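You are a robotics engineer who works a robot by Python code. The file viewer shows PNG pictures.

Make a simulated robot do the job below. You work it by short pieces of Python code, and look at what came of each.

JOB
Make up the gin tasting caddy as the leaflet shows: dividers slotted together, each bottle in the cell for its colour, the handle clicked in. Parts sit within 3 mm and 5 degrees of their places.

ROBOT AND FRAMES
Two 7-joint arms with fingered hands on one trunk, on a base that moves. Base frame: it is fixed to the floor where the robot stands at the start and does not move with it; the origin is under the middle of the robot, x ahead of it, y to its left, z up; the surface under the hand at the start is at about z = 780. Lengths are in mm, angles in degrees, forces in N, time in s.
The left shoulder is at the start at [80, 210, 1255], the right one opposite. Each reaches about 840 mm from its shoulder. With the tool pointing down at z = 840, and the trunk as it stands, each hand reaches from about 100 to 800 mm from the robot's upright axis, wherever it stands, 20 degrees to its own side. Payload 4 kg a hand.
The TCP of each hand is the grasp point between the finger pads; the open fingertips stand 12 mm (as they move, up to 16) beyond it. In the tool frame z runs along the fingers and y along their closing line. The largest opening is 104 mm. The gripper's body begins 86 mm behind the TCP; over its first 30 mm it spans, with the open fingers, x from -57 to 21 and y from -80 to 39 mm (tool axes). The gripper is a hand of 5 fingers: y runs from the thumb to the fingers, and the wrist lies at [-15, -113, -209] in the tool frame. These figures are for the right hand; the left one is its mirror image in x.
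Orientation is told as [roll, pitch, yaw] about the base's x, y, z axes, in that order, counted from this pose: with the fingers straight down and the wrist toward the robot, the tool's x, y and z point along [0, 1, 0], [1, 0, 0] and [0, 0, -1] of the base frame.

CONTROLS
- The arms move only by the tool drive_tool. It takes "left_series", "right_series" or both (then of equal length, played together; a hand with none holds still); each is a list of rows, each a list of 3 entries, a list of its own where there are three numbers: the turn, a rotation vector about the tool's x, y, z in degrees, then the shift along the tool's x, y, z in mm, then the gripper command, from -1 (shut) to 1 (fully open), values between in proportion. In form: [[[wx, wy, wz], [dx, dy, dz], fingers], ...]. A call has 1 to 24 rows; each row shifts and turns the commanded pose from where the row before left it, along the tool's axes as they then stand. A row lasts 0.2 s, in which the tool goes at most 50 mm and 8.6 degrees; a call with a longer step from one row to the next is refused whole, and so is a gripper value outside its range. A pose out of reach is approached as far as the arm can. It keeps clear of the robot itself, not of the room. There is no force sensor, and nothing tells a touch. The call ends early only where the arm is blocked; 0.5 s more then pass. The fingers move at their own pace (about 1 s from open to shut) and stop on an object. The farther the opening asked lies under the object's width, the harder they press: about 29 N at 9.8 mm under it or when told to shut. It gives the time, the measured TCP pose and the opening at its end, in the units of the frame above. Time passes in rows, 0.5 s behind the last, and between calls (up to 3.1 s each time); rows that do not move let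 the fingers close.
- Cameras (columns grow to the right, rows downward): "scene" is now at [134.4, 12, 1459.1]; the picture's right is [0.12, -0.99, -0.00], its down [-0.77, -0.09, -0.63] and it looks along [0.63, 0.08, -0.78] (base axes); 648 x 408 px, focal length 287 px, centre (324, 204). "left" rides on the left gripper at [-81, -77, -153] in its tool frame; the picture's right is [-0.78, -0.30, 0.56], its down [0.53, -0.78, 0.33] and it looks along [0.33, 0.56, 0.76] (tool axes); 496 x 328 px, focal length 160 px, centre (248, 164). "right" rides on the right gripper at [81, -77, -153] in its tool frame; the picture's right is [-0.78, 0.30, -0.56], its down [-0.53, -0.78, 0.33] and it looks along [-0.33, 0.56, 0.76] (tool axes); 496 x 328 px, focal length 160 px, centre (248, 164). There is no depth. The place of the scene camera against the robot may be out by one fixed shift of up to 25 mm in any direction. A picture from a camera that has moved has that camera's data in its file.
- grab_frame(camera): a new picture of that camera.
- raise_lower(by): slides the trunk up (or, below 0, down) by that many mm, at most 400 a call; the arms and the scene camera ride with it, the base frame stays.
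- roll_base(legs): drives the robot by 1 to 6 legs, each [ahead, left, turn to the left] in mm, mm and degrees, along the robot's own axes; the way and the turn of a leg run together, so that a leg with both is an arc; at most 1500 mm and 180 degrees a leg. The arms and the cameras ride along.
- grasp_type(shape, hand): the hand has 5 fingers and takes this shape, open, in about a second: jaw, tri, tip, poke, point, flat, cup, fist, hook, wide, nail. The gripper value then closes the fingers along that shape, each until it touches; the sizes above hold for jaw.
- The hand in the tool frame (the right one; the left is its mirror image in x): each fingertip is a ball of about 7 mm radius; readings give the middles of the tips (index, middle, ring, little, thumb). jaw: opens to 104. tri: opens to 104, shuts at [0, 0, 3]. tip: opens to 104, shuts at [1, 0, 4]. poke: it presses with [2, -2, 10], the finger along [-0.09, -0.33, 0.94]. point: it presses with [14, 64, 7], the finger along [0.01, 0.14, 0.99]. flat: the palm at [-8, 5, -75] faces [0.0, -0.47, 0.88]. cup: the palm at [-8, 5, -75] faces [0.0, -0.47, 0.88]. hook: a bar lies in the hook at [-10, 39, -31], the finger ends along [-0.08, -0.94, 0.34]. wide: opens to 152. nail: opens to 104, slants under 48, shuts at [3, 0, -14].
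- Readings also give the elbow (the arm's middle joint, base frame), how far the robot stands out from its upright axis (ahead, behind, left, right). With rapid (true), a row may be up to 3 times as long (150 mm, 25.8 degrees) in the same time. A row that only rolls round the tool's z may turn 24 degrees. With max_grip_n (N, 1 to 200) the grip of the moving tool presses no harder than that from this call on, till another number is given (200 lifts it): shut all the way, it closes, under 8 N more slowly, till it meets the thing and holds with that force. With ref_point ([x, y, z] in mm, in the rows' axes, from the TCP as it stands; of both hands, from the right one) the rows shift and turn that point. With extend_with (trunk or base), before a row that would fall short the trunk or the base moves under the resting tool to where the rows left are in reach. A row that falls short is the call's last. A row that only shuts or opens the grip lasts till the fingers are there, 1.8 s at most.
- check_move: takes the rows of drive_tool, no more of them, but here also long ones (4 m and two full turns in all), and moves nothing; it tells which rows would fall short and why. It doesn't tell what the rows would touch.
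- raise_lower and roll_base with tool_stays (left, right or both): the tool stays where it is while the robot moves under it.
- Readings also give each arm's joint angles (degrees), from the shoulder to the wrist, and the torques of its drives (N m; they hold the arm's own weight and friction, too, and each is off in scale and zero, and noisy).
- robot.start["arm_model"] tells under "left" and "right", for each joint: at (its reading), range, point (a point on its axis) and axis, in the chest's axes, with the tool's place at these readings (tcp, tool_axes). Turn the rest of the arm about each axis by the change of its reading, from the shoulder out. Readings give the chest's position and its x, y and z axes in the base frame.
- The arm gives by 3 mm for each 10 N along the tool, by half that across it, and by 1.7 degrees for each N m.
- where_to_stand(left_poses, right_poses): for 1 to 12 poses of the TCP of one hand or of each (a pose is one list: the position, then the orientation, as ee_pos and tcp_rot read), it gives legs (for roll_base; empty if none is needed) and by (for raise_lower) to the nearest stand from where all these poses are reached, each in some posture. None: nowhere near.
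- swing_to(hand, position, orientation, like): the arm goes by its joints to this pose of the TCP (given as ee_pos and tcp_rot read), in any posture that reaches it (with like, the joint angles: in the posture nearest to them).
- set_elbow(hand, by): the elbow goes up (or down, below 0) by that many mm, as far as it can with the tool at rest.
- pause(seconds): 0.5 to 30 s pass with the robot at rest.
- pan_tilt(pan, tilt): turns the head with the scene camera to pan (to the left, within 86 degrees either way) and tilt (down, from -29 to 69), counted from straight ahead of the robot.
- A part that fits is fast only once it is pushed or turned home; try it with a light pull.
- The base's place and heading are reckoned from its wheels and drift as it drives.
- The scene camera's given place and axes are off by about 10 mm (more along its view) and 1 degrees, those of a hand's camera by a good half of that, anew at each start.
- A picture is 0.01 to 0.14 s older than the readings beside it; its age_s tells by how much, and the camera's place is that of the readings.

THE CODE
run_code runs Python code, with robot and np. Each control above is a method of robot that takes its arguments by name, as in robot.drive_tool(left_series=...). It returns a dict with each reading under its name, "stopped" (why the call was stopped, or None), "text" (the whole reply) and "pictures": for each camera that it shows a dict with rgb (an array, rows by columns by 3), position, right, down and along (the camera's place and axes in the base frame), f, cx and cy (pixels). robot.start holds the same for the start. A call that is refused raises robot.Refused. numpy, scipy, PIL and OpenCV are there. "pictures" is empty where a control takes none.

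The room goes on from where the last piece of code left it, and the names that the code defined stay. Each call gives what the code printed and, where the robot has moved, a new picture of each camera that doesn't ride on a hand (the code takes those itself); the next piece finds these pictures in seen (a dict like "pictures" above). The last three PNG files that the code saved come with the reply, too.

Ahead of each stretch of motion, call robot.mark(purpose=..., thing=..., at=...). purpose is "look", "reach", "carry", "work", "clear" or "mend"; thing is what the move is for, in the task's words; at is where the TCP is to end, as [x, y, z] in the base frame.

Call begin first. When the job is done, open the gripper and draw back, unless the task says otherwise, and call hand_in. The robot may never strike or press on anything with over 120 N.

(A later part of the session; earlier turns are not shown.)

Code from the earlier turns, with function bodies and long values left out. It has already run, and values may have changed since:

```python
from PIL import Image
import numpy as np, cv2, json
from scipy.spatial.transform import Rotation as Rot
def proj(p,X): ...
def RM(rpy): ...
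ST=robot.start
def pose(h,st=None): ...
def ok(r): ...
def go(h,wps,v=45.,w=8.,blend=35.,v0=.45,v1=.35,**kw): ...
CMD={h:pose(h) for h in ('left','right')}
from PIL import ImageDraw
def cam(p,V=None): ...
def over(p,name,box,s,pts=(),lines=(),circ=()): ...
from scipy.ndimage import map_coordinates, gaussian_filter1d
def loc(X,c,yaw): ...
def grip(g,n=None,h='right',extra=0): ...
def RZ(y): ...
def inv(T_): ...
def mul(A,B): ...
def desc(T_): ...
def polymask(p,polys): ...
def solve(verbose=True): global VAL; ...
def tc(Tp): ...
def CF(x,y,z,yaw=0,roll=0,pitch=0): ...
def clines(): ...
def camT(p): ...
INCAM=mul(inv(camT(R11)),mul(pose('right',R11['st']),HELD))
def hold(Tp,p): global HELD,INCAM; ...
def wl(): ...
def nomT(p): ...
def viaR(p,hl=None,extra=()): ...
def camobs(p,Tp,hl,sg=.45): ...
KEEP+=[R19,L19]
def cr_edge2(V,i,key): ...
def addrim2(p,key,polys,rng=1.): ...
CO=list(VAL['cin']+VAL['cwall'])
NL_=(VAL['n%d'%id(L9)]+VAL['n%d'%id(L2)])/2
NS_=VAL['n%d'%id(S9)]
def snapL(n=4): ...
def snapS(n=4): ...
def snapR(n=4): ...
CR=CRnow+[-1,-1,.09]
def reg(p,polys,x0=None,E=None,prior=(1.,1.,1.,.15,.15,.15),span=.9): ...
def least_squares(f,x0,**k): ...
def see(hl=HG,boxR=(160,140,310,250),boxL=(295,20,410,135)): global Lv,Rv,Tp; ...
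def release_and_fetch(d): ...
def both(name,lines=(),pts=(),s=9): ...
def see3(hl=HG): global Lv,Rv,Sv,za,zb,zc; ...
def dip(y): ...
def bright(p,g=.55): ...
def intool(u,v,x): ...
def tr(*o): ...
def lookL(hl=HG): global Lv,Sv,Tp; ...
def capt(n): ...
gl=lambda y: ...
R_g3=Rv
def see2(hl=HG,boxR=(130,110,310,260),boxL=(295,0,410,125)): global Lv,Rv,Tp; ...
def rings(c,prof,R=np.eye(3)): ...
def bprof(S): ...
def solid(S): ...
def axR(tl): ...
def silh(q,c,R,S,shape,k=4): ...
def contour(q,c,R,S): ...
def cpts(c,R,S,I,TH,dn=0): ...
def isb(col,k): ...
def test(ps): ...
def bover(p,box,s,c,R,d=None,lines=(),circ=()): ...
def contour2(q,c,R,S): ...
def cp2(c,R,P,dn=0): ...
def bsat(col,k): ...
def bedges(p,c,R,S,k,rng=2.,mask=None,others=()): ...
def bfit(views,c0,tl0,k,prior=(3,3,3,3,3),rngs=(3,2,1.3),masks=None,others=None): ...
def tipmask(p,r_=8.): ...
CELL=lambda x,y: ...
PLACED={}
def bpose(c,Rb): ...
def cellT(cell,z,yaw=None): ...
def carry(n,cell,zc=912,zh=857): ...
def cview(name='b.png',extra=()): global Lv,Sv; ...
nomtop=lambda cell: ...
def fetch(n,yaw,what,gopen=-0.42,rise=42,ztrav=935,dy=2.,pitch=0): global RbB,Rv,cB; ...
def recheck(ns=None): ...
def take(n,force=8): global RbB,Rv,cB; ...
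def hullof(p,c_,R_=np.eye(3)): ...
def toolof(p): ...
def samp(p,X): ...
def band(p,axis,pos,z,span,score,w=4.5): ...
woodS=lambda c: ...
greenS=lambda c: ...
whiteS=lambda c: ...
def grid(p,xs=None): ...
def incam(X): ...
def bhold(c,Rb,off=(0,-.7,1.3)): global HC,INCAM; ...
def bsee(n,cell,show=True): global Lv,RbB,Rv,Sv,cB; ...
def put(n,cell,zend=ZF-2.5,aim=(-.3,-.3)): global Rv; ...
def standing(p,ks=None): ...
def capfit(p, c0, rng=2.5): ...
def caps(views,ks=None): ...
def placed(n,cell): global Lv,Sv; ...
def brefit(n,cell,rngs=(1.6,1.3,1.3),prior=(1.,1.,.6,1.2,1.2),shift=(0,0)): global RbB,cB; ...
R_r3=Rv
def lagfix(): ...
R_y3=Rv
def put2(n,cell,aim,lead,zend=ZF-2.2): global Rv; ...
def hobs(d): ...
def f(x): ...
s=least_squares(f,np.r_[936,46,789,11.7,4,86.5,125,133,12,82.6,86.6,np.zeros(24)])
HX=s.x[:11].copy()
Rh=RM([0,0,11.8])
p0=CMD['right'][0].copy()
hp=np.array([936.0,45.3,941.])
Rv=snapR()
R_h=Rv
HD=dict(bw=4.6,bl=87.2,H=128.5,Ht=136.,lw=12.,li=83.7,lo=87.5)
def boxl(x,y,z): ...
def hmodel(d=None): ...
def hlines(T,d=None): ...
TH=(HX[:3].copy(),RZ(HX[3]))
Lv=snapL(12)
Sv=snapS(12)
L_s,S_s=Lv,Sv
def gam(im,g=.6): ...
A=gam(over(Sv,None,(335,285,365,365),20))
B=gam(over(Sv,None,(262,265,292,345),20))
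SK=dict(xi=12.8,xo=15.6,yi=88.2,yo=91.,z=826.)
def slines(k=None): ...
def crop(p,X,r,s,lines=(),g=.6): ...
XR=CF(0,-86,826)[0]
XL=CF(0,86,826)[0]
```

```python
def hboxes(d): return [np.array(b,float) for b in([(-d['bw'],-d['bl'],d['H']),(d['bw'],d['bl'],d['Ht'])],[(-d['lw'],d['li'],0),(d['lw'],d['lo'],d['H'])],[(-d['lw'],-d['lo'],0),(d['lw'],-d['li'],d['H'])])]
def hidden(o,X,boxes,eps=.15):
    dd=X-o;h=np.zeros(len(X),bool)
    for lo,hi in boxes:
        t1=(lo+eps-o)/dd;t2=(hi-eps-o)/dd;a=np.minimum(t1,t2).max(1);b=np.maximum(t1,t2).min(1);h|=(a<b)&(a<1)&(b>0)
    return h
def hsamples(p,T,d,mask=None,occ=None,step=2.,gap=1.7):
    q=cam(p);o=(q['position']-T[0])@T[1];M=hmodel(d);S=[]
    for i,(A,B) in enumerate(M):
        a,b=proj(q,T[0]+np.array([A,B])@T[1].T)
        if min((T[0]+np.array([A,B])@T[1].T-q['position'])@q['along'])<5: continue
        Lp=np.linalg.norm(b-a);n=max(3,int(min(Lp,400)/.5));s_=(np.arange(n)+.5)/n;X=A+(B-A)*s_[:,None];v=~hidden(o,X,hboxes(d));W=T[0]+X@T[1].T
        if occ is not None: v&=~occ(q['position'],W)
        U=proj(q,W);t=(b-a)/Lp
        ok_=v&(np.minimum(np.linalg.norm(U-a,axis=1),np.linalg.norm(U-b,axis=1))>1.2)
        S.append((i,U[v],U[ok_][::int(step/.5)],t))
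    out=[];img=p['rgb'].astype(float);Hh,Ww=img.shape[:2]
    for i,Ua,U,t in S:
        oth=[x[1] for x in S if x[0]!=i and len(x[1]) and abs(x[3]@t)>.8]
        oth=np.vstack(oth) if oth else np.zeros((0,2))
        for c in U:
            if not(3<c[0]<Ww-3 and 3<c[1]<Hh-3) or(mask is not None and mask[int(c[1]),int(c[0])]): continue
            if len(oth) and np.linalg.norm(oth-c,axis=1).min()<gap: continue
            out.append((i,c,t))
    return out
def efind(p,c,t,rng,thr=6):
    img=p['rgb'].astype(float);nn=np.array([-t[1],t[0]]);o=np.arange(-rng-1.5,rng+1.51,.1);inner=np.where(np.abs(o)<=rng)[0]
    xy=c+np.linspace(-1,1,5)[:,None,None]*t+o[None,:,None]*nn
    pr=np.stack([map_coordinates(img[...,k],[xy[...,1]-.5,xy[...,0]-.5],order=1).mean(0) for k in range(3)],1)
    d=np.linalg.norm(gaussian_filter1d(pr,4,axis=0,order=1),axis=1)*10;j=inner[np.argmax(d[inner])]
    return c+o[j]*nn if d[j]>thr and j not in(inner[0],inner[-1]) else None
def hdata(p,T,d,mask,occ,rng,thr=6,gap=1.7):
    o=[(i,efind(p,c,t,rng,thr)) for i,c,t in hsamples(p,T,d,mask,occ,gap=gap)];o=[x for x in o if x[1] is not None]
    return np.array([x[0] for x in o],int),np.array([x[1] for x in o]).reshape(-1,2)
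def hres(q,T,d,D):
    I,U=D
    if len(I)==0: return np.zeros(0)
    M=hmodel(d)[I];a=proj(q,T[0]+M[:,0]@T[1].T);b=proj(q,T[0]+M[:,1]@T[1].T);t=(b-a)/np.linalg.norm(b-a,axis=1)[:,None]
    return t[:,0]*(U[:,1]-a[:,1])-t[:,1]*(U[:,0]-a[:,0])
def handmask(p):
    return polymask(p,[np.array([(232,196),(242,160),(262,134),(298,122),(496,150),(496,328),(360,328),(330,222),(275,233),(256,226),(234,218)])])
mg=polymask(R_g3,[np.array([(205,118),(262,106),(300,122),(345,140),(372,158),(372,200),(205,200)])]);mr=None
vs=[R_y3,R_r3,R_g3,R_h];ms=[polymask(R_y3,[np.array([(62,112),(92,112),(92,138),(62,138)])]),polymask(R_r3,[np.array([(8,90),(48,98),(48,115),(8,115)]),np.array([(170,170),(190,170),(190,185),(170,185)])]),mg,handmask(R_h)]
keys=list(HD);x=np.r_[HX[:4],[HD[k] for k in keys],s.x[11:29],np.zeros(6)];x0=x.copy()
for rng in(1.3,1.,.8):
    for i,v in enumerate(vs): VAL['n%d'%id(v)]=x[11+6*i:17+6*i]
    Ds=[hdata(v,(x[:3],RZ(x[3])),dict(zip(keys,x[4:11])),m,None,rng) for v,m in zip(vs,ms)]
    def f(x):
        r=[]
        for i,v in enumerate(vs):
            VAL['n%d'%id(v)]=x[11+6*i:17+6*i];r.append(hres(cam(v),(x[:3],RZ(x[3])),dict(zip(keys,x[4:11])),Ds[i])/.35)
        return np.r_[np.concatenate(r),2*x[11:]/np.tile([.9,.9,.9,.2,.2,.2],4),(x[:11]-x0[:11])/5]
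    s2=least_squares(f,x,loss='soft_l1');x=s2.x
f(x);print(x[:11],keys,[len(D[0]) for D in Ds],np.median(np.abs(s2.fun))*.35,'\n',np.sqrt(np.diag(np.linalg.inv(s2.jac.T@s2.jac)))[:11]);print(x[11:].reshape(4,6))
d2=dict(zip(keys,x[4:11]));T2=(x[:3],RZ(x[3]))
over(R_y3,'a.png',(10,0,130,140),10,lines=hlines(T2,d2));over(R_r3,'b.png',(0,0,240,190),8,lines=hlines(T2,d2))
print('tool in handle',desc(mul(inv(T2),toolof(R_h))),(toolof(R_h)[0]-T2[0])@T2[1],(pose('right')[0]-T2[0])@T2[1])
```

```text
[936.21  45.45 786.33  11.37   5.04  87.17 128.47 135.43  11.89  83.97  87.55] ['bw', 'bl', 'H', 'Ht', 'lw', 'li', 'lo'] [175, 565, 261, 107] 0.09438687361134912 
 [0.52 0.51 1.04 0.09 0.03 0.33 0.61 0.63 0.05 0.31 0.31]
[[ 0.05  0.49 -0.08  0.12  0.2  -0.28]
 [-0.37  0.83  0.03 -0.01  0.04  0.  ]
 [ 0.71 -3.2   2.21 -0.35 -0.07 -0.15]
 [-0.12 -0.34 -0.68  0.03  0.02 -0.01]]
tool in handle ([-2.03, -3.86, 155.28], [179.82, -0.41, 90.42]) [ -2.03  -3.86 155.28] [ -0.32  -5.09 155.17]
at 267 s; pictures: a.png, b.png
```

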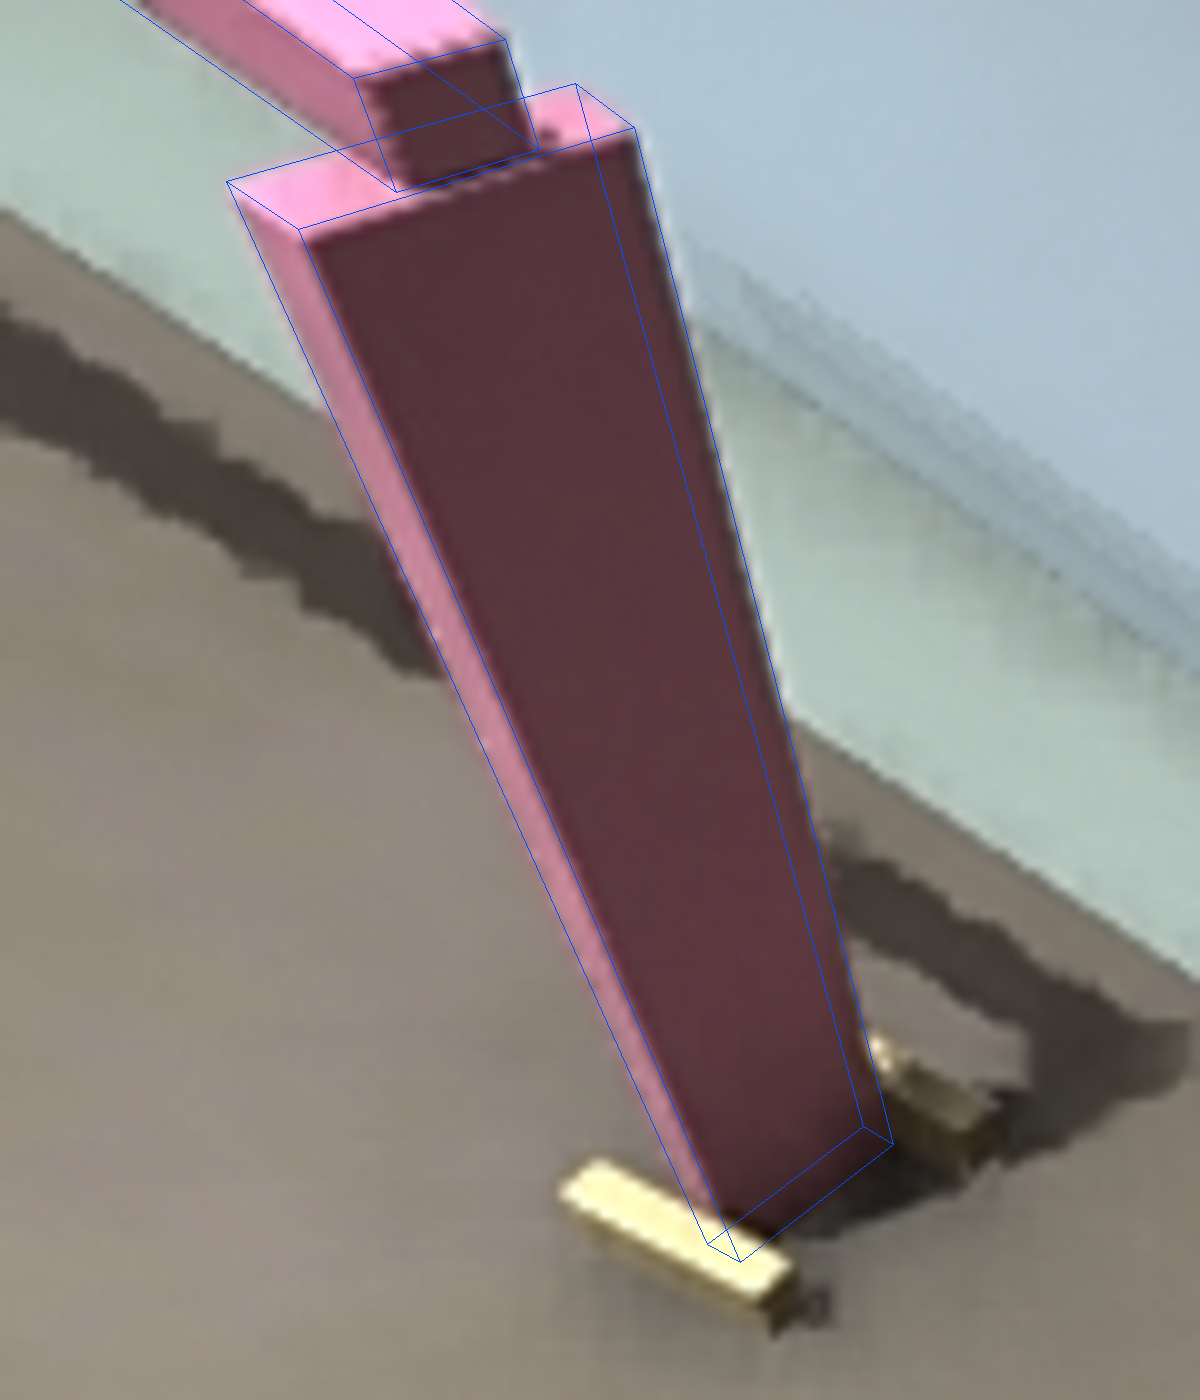

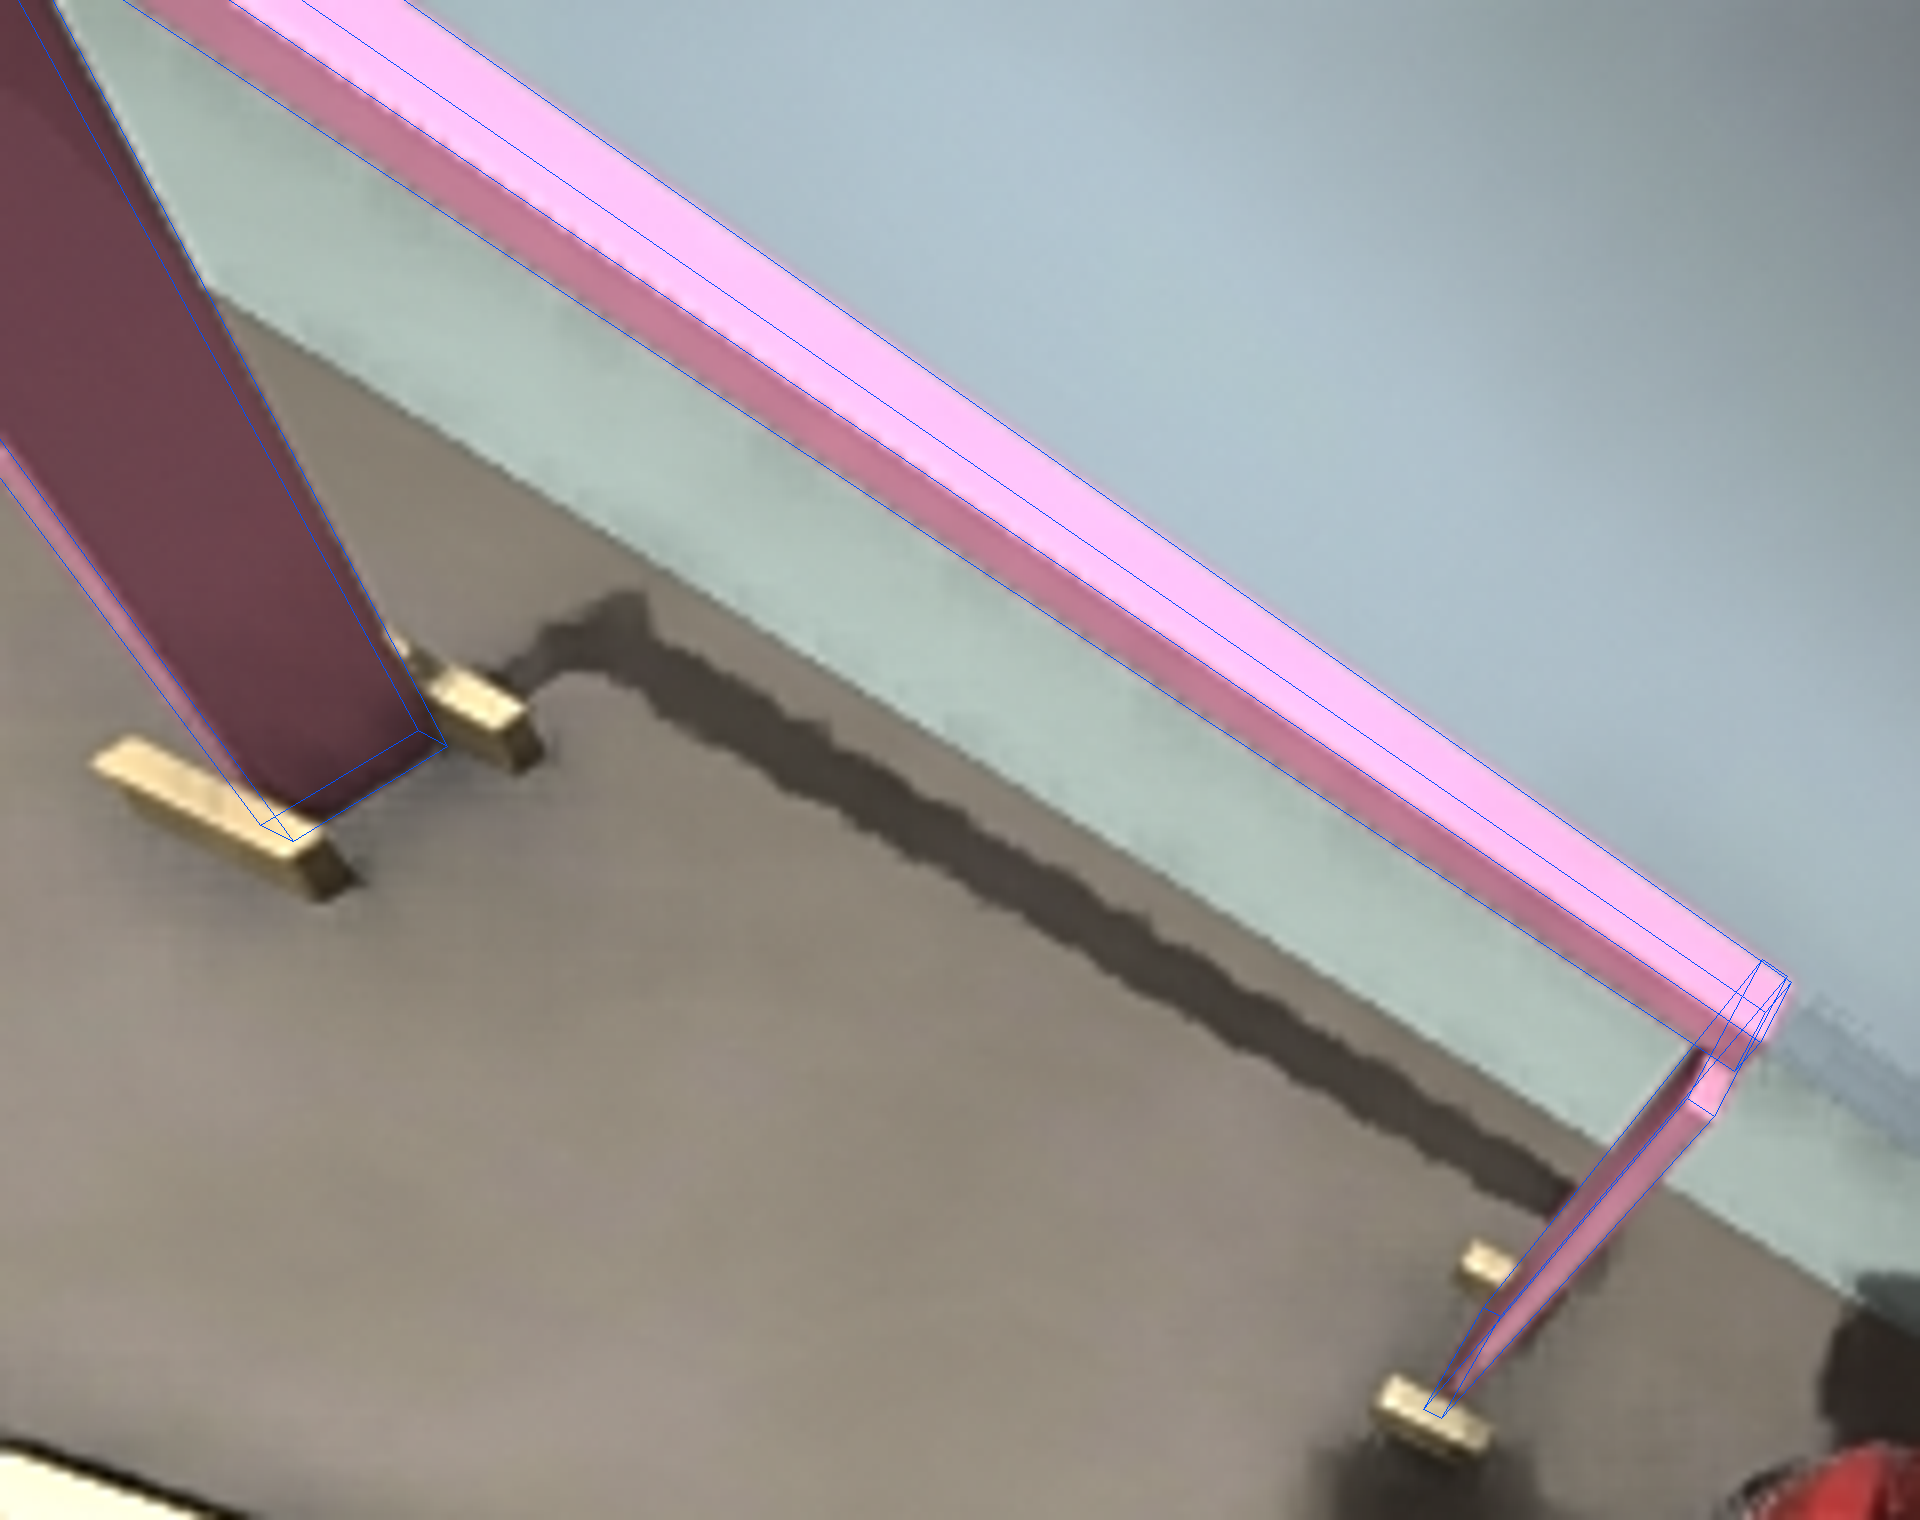

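```python
HD=dict(bw=4.75,bl=87.1,H=128.2,Ht=135.5,lw=11.9,li=83.6,lo=87.4)
TH=(T2[0].copy(),T2[1])
gp=CMD['right'][0]+TH[1]@[0.7,2.8,-20.2]
robot.mark(purpose='reach',thing='handle',at=list(map(float,gp)))
go('right',[(gp,RM([-0.1,0,11.5]),-0.5,12)],v0=.6)
Rv=snapR();print('tool in handle',(toolof(Rv)[0]-TH[0])@TH[1],(pose('right')[0]-TH[0])@TH[1])
grip(-1,7)
Rv=snapR();over(Rv,'a.png',(110,100,330,260),8,lines=hlines(TH));print('tool in handle',(toolof(Rv)[0]-TH[0])@TH[1],(pose('right')[0]-TH[0])@TH[1])
gam(over(Rv,None,(215,155,285,220),22)).save('b.png')
```

```text
t 268.1 stopped None | pos [936.8, 45.9, 921.2] rot [0.3, 0.0, 11.3] open 27.9 | cmd [936.13  48.18 920.8 ] [-0.1  0.  11.5] | q [10.5, 44.8, 2.1, 61.6, -2.8, -69.2, 2.5] chest z 1254.7
tool in handle [ -0.01   0.32 134.11] [  0.67   0.32 134.87]
t 269.6 stopped None | pos [937.1, 46.8, 921.3] rot [0.3, 0.0, 11.3] open 6.4 | cmd [936.13  48.18 920.8 ] [-0.1  0.  11.5] | q [10.6, 44.8, 2.1, 61.7, -2.8, -69.2, 2.5] chest z 1254.7
[[9.3, 6.9, 4.0], [-8.8, 8.2, 4.7], [-25.0, -6.9, -56.0], [-35.4, -9.1, -61.8], [-0.6, -16.3, 2.8]]
tool in handle [  0.07   0.1  134.68] [  1.14   1.14 134.97]
at 270 s; pictures: scene, a.png, b.png
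```

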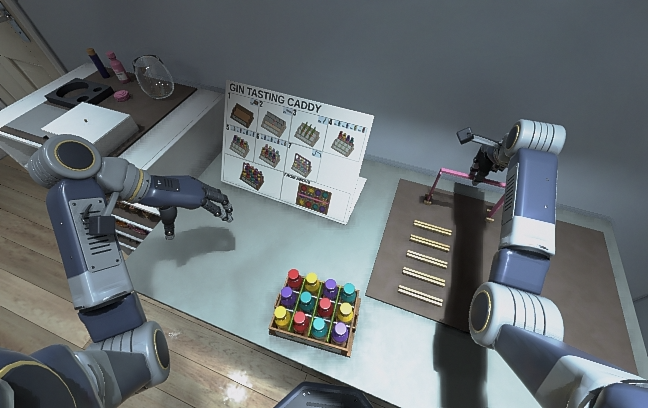

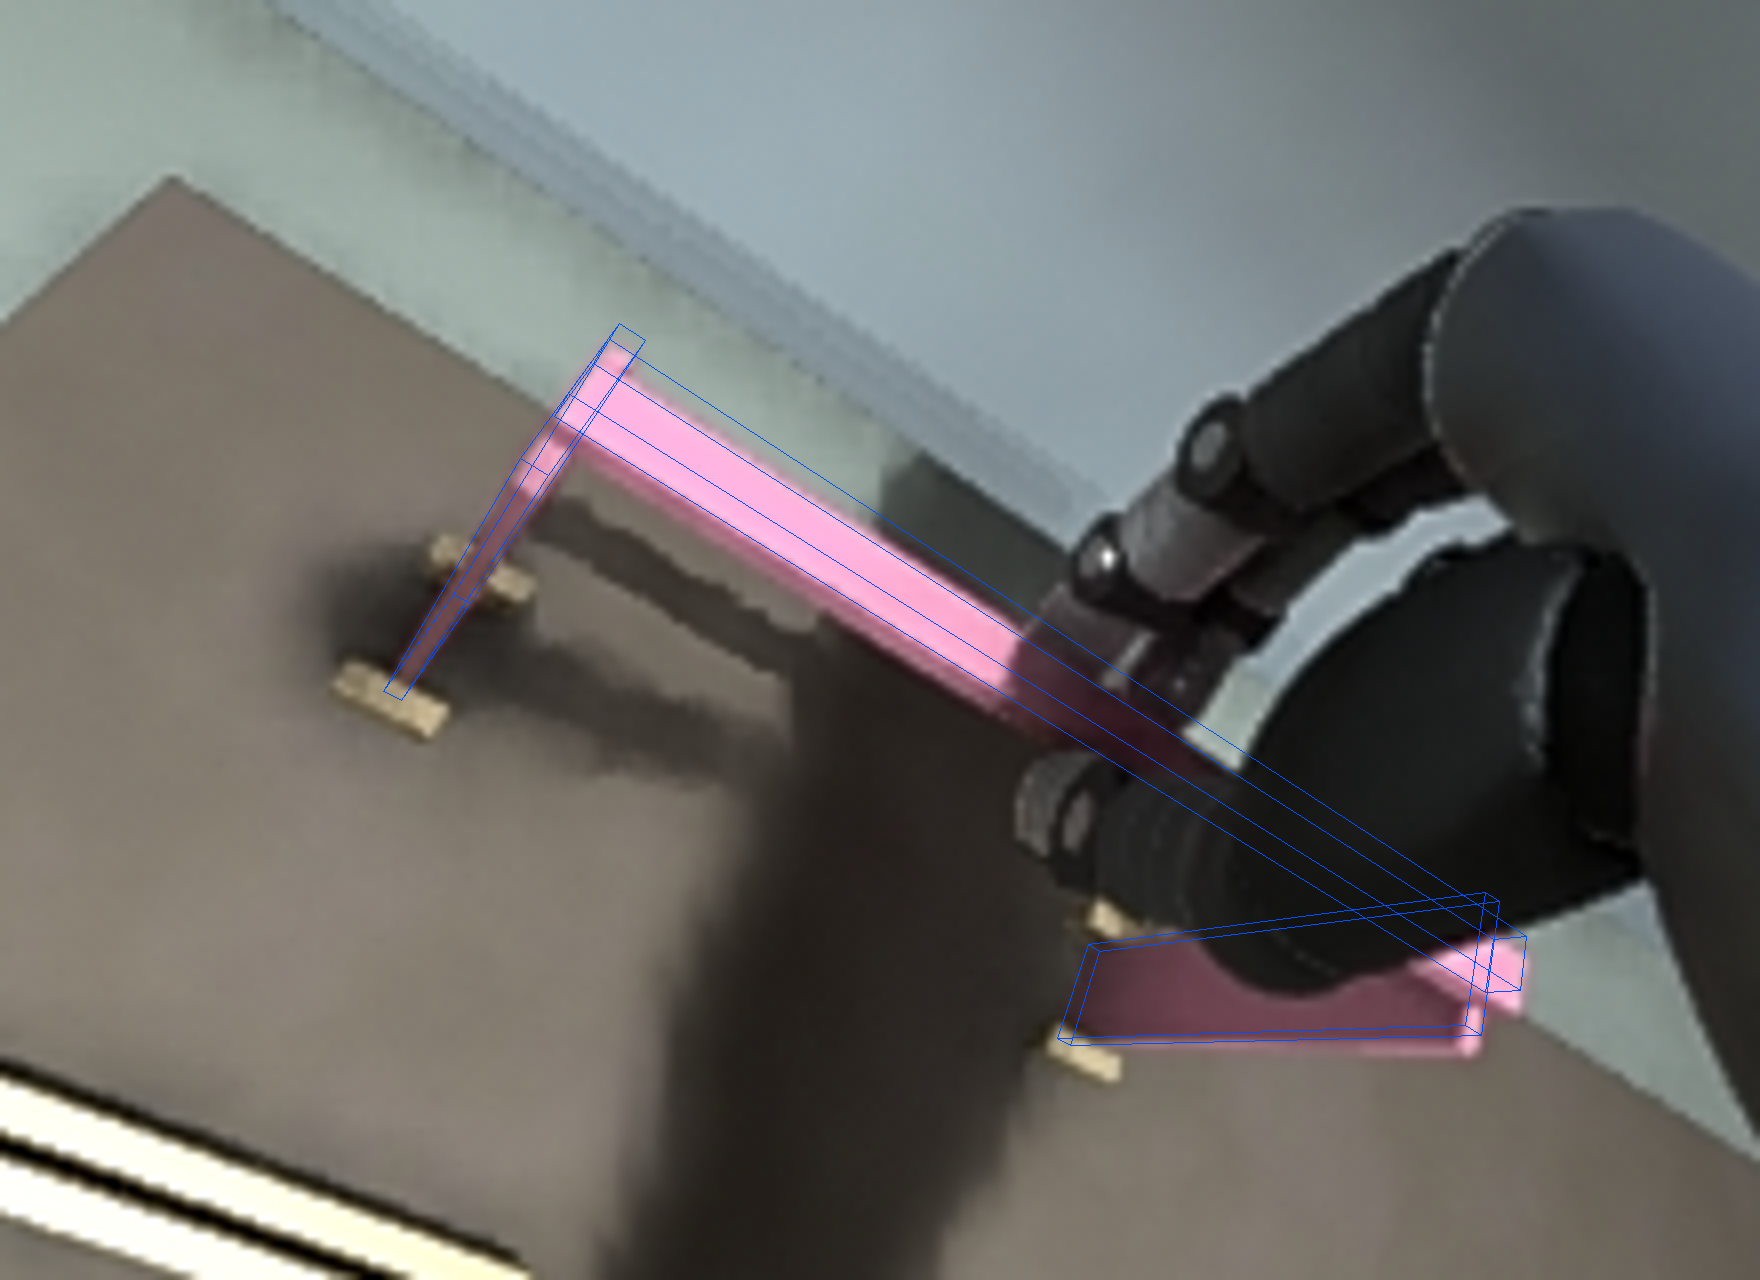

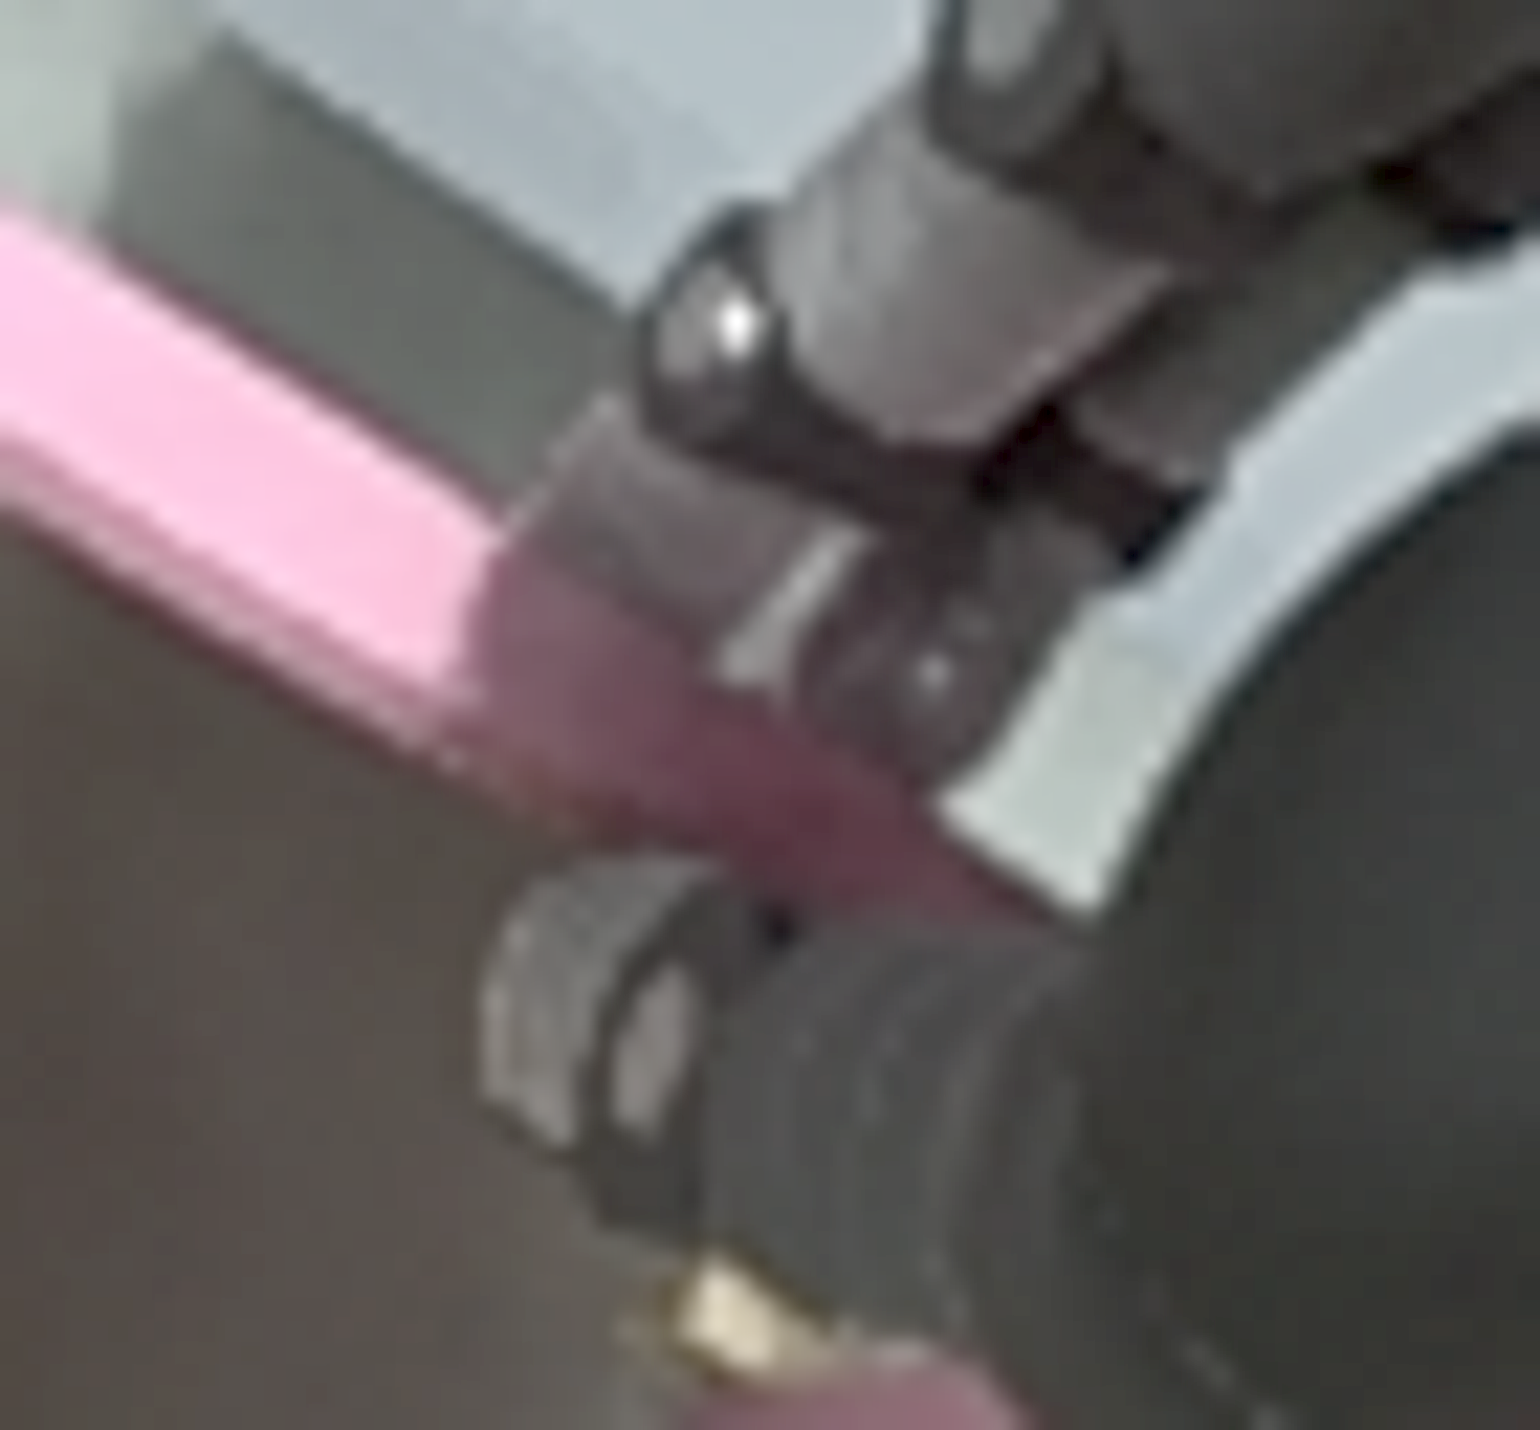

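```python
HM=[np.array([(236,181),(246,162),(262,145),(298,122),(496,150),(496,328),(360,328),(330,208),(300,219),(285,222),(272,227),(257,219),(244,214),(235,203),(240,193),(248,192)])]
def hfit(views,T0,masks,occs=None,prior=(3,3,3,2,2,2),rngs=(2.5,1.5,1.,.8),wts=None,verbose=True,piv=(0,0,131.),d=None):
    d=d or HD;occs=occs or [None]*len(views);qs=[cam(p) for p in views];wts=wts or [1]*len(views);piv=np.array(piv)
    def Tx(x):
        R=T0[1]@Rot.from_rotvec(np.radians(x[3:])).as_matrix();return T0[0]+T0[1]@(x[:3]+piv)-R@piv,R
    x=np.zeros(6)
    for rng in rngs:
        Ds=[hdata(p,Tx(x),d,m,o,rng) for p,m,o in zip(views,masks,occs)]
        f=lambda x:np.r_[np.concatenate([w*hres(q,Tx(x),d,D)/.3 for q,D,w in zip(qs,Ds,wts)]),2*x/np.array(prior)]
        s=least_squares(f,x,loss='soft_l1');x=s.x
    if verbose: print('hfit dx',x.round(2),'n',[len(D[0]) for D in Ds],'med',[round(float(np.median(np.abs(hres(q,Tx(x),d,D)))),2) if len(D[0]) else None for q,D in zip(qs,Ds)],'sd',np.sqrt(np.diag(np.linalg.inv(s.jac.T@s.jac))).round(2))
    return Tx(x),Ds
def hover(p,box,s,T,D=None,lines=(),g=.7):
    im=gam(over(p,None,box,s,lines=hlines(T)+list(lines)),g);dr=ImageDraw.Draw(im)
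    if D is not None:
        for u,v in (D[1]-box[:2])*s: dr.ellipse([u-1.5,v-1.5,u+1.5,v+1.5],fill=(0,255,0))
    return im
T0=(TH[0].copy(),TH[1]@Rot.from_euler('y',-1.5,degrees=True).as_matrix())
Th,Ds=hfit([Rv],T0,[polymask(Rv,HM)])
print(desc(mul(inv(TH),Th)));hover(Rv,(140,130,320,250),10,Th,Ds[0]).save('a.png')
hold(Th,Rv)
```

```text
hfit dx [ 0.07 -0.7  -0.15  0.34 -1.36  0.07] n [114] med [0.1] sd [0.14 0.16 0.27 0.15 0.23 0.11]
([3.19, 0.08, -0.03], [0.34, -2.86, 0.07])
in tool ([2.04, -1.77, -134.99], [0.04, -2.86, 0.15])
at 270 s; pictures: a.png
```

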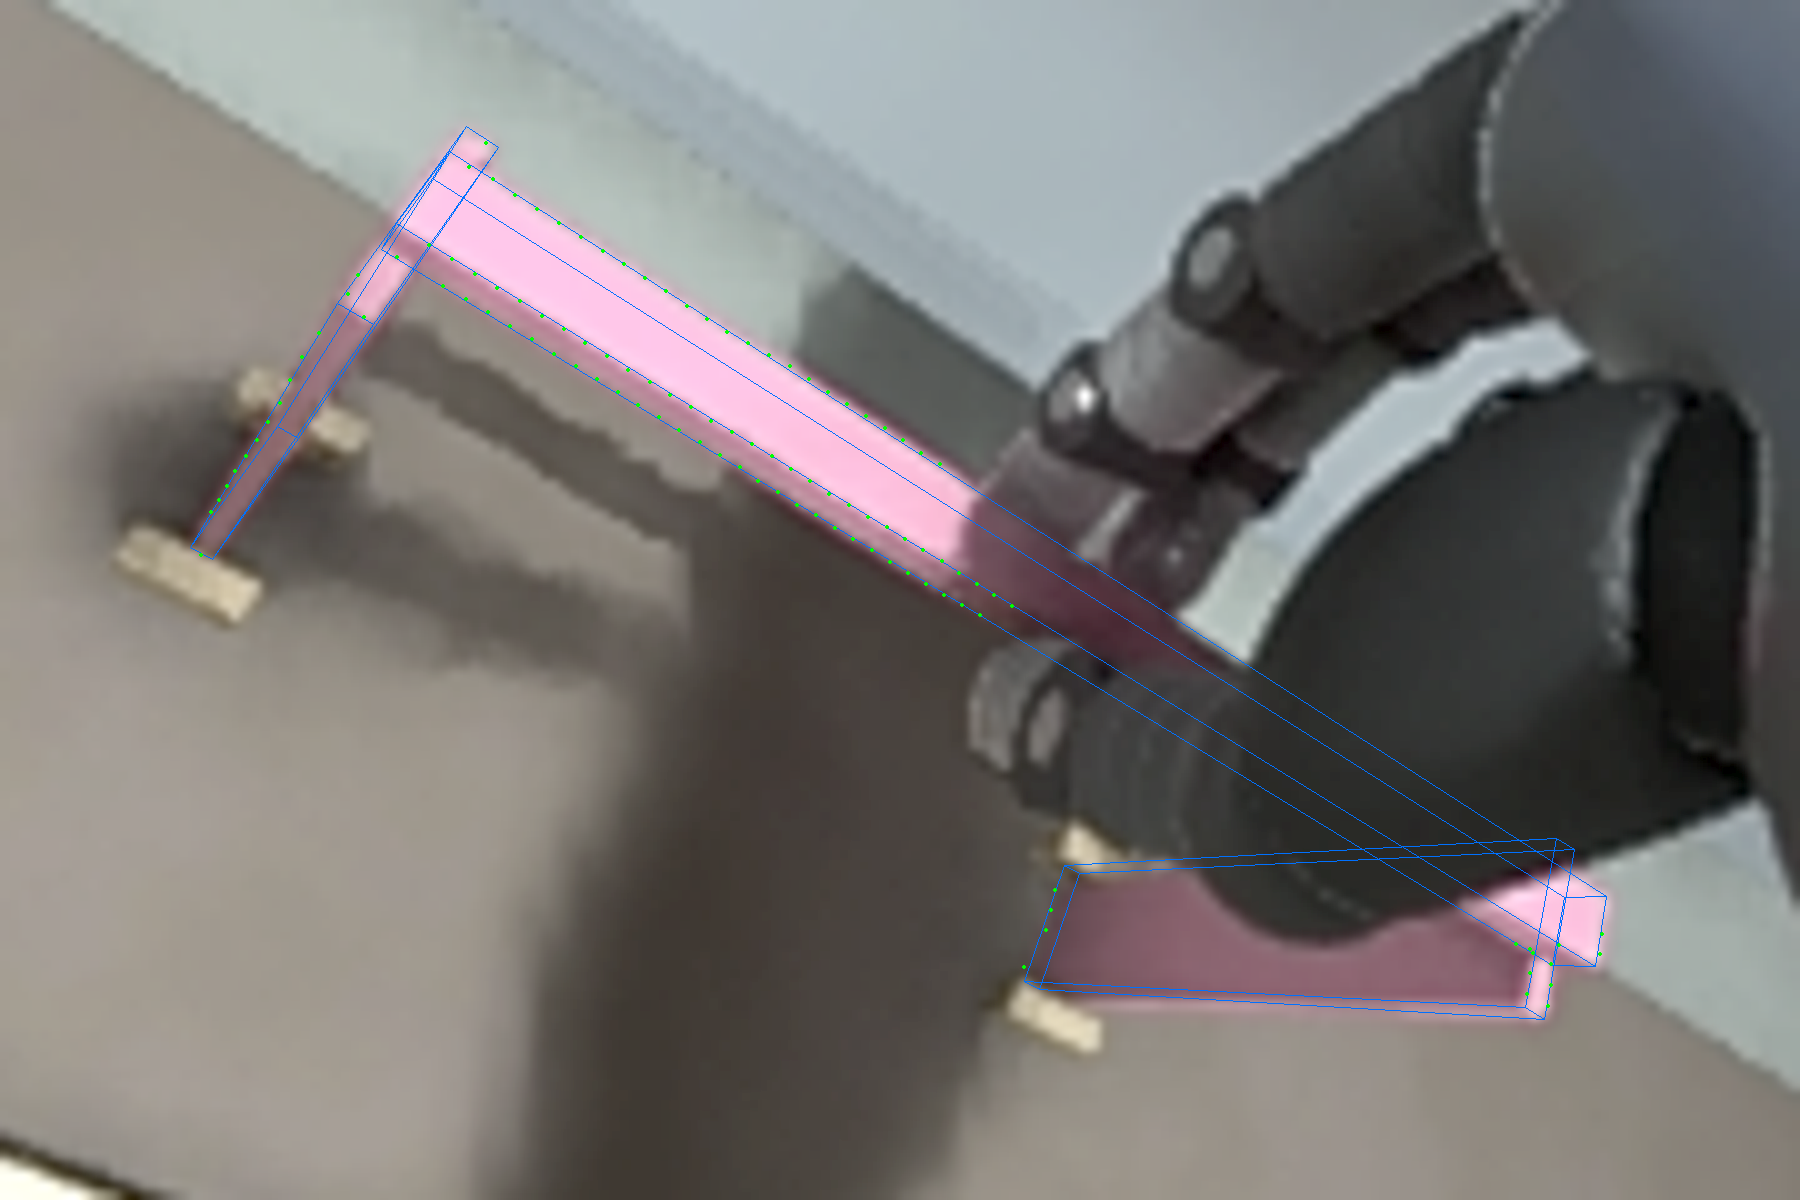

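```python
T0=(TH[0]+TH[1]@[0,-.5,0],TH[1]@Rot.from_euler('y',-1.5,degrees=True).as_matrix());hold(T0,Rv)
p0=CMD['right'][0].copy()
A=tc(CF(25,0,908));B=tc(CF(0,1.5,903));C=tc(CF(0,1.5,866))
robot.mark(purpose='carry',thing='handle',at=list(map(float,tc(CF(0,0,796))[0])))
go('right',[(p0+[0,0,45],None,None,16),(p0+[-90,45,105],None,None,40),B+(None,42),C+(None,16)],blend=22,w=4,max_grip_n=14)
Rv=snapR(8);Lv=snapL(8);Sv=snapS(8)
print(ST['right_fingertips'])
Th=mul(camT(Rv),INCAM)
hover(Rv,(130,120,330,280),9,Th,lines=slines()+clines()).save('a.png')
Image.fromarray(np.hstack([np.array(hover(Lv,(270,0,410,140),7,Th,lines=slines()+clines())),np.array(hover(Sv,(245,225,385,365),7,Th,lines=slines()+clines()))])).save('b.png')
```

```text
in tool ([-1.14, -2.35, -134.96], [-0.3, -1.5, 0.08])
t 274.7 stopped None | pos [468.1, 229.6, 1000.6] rot [0.0, 1.5, 17.3] open 5.2 | cmd [ 468.57  232.38 1000.42] [-0.1   1.5  17.54] | q [-87.6, 28.7, 30.6, 113.2, -50.8, -110.5, 36.3] chest z 1254.3
[[8.3, 8.2, 4.0], [-11.3, 5.8, 3.2], [-26.0, -4.2, -64.3], [-36.7, -6.2, -69.2], [-0.3, -13.5, 3.7]]
at 275 s; pictures: scene, a.png, b.png
```

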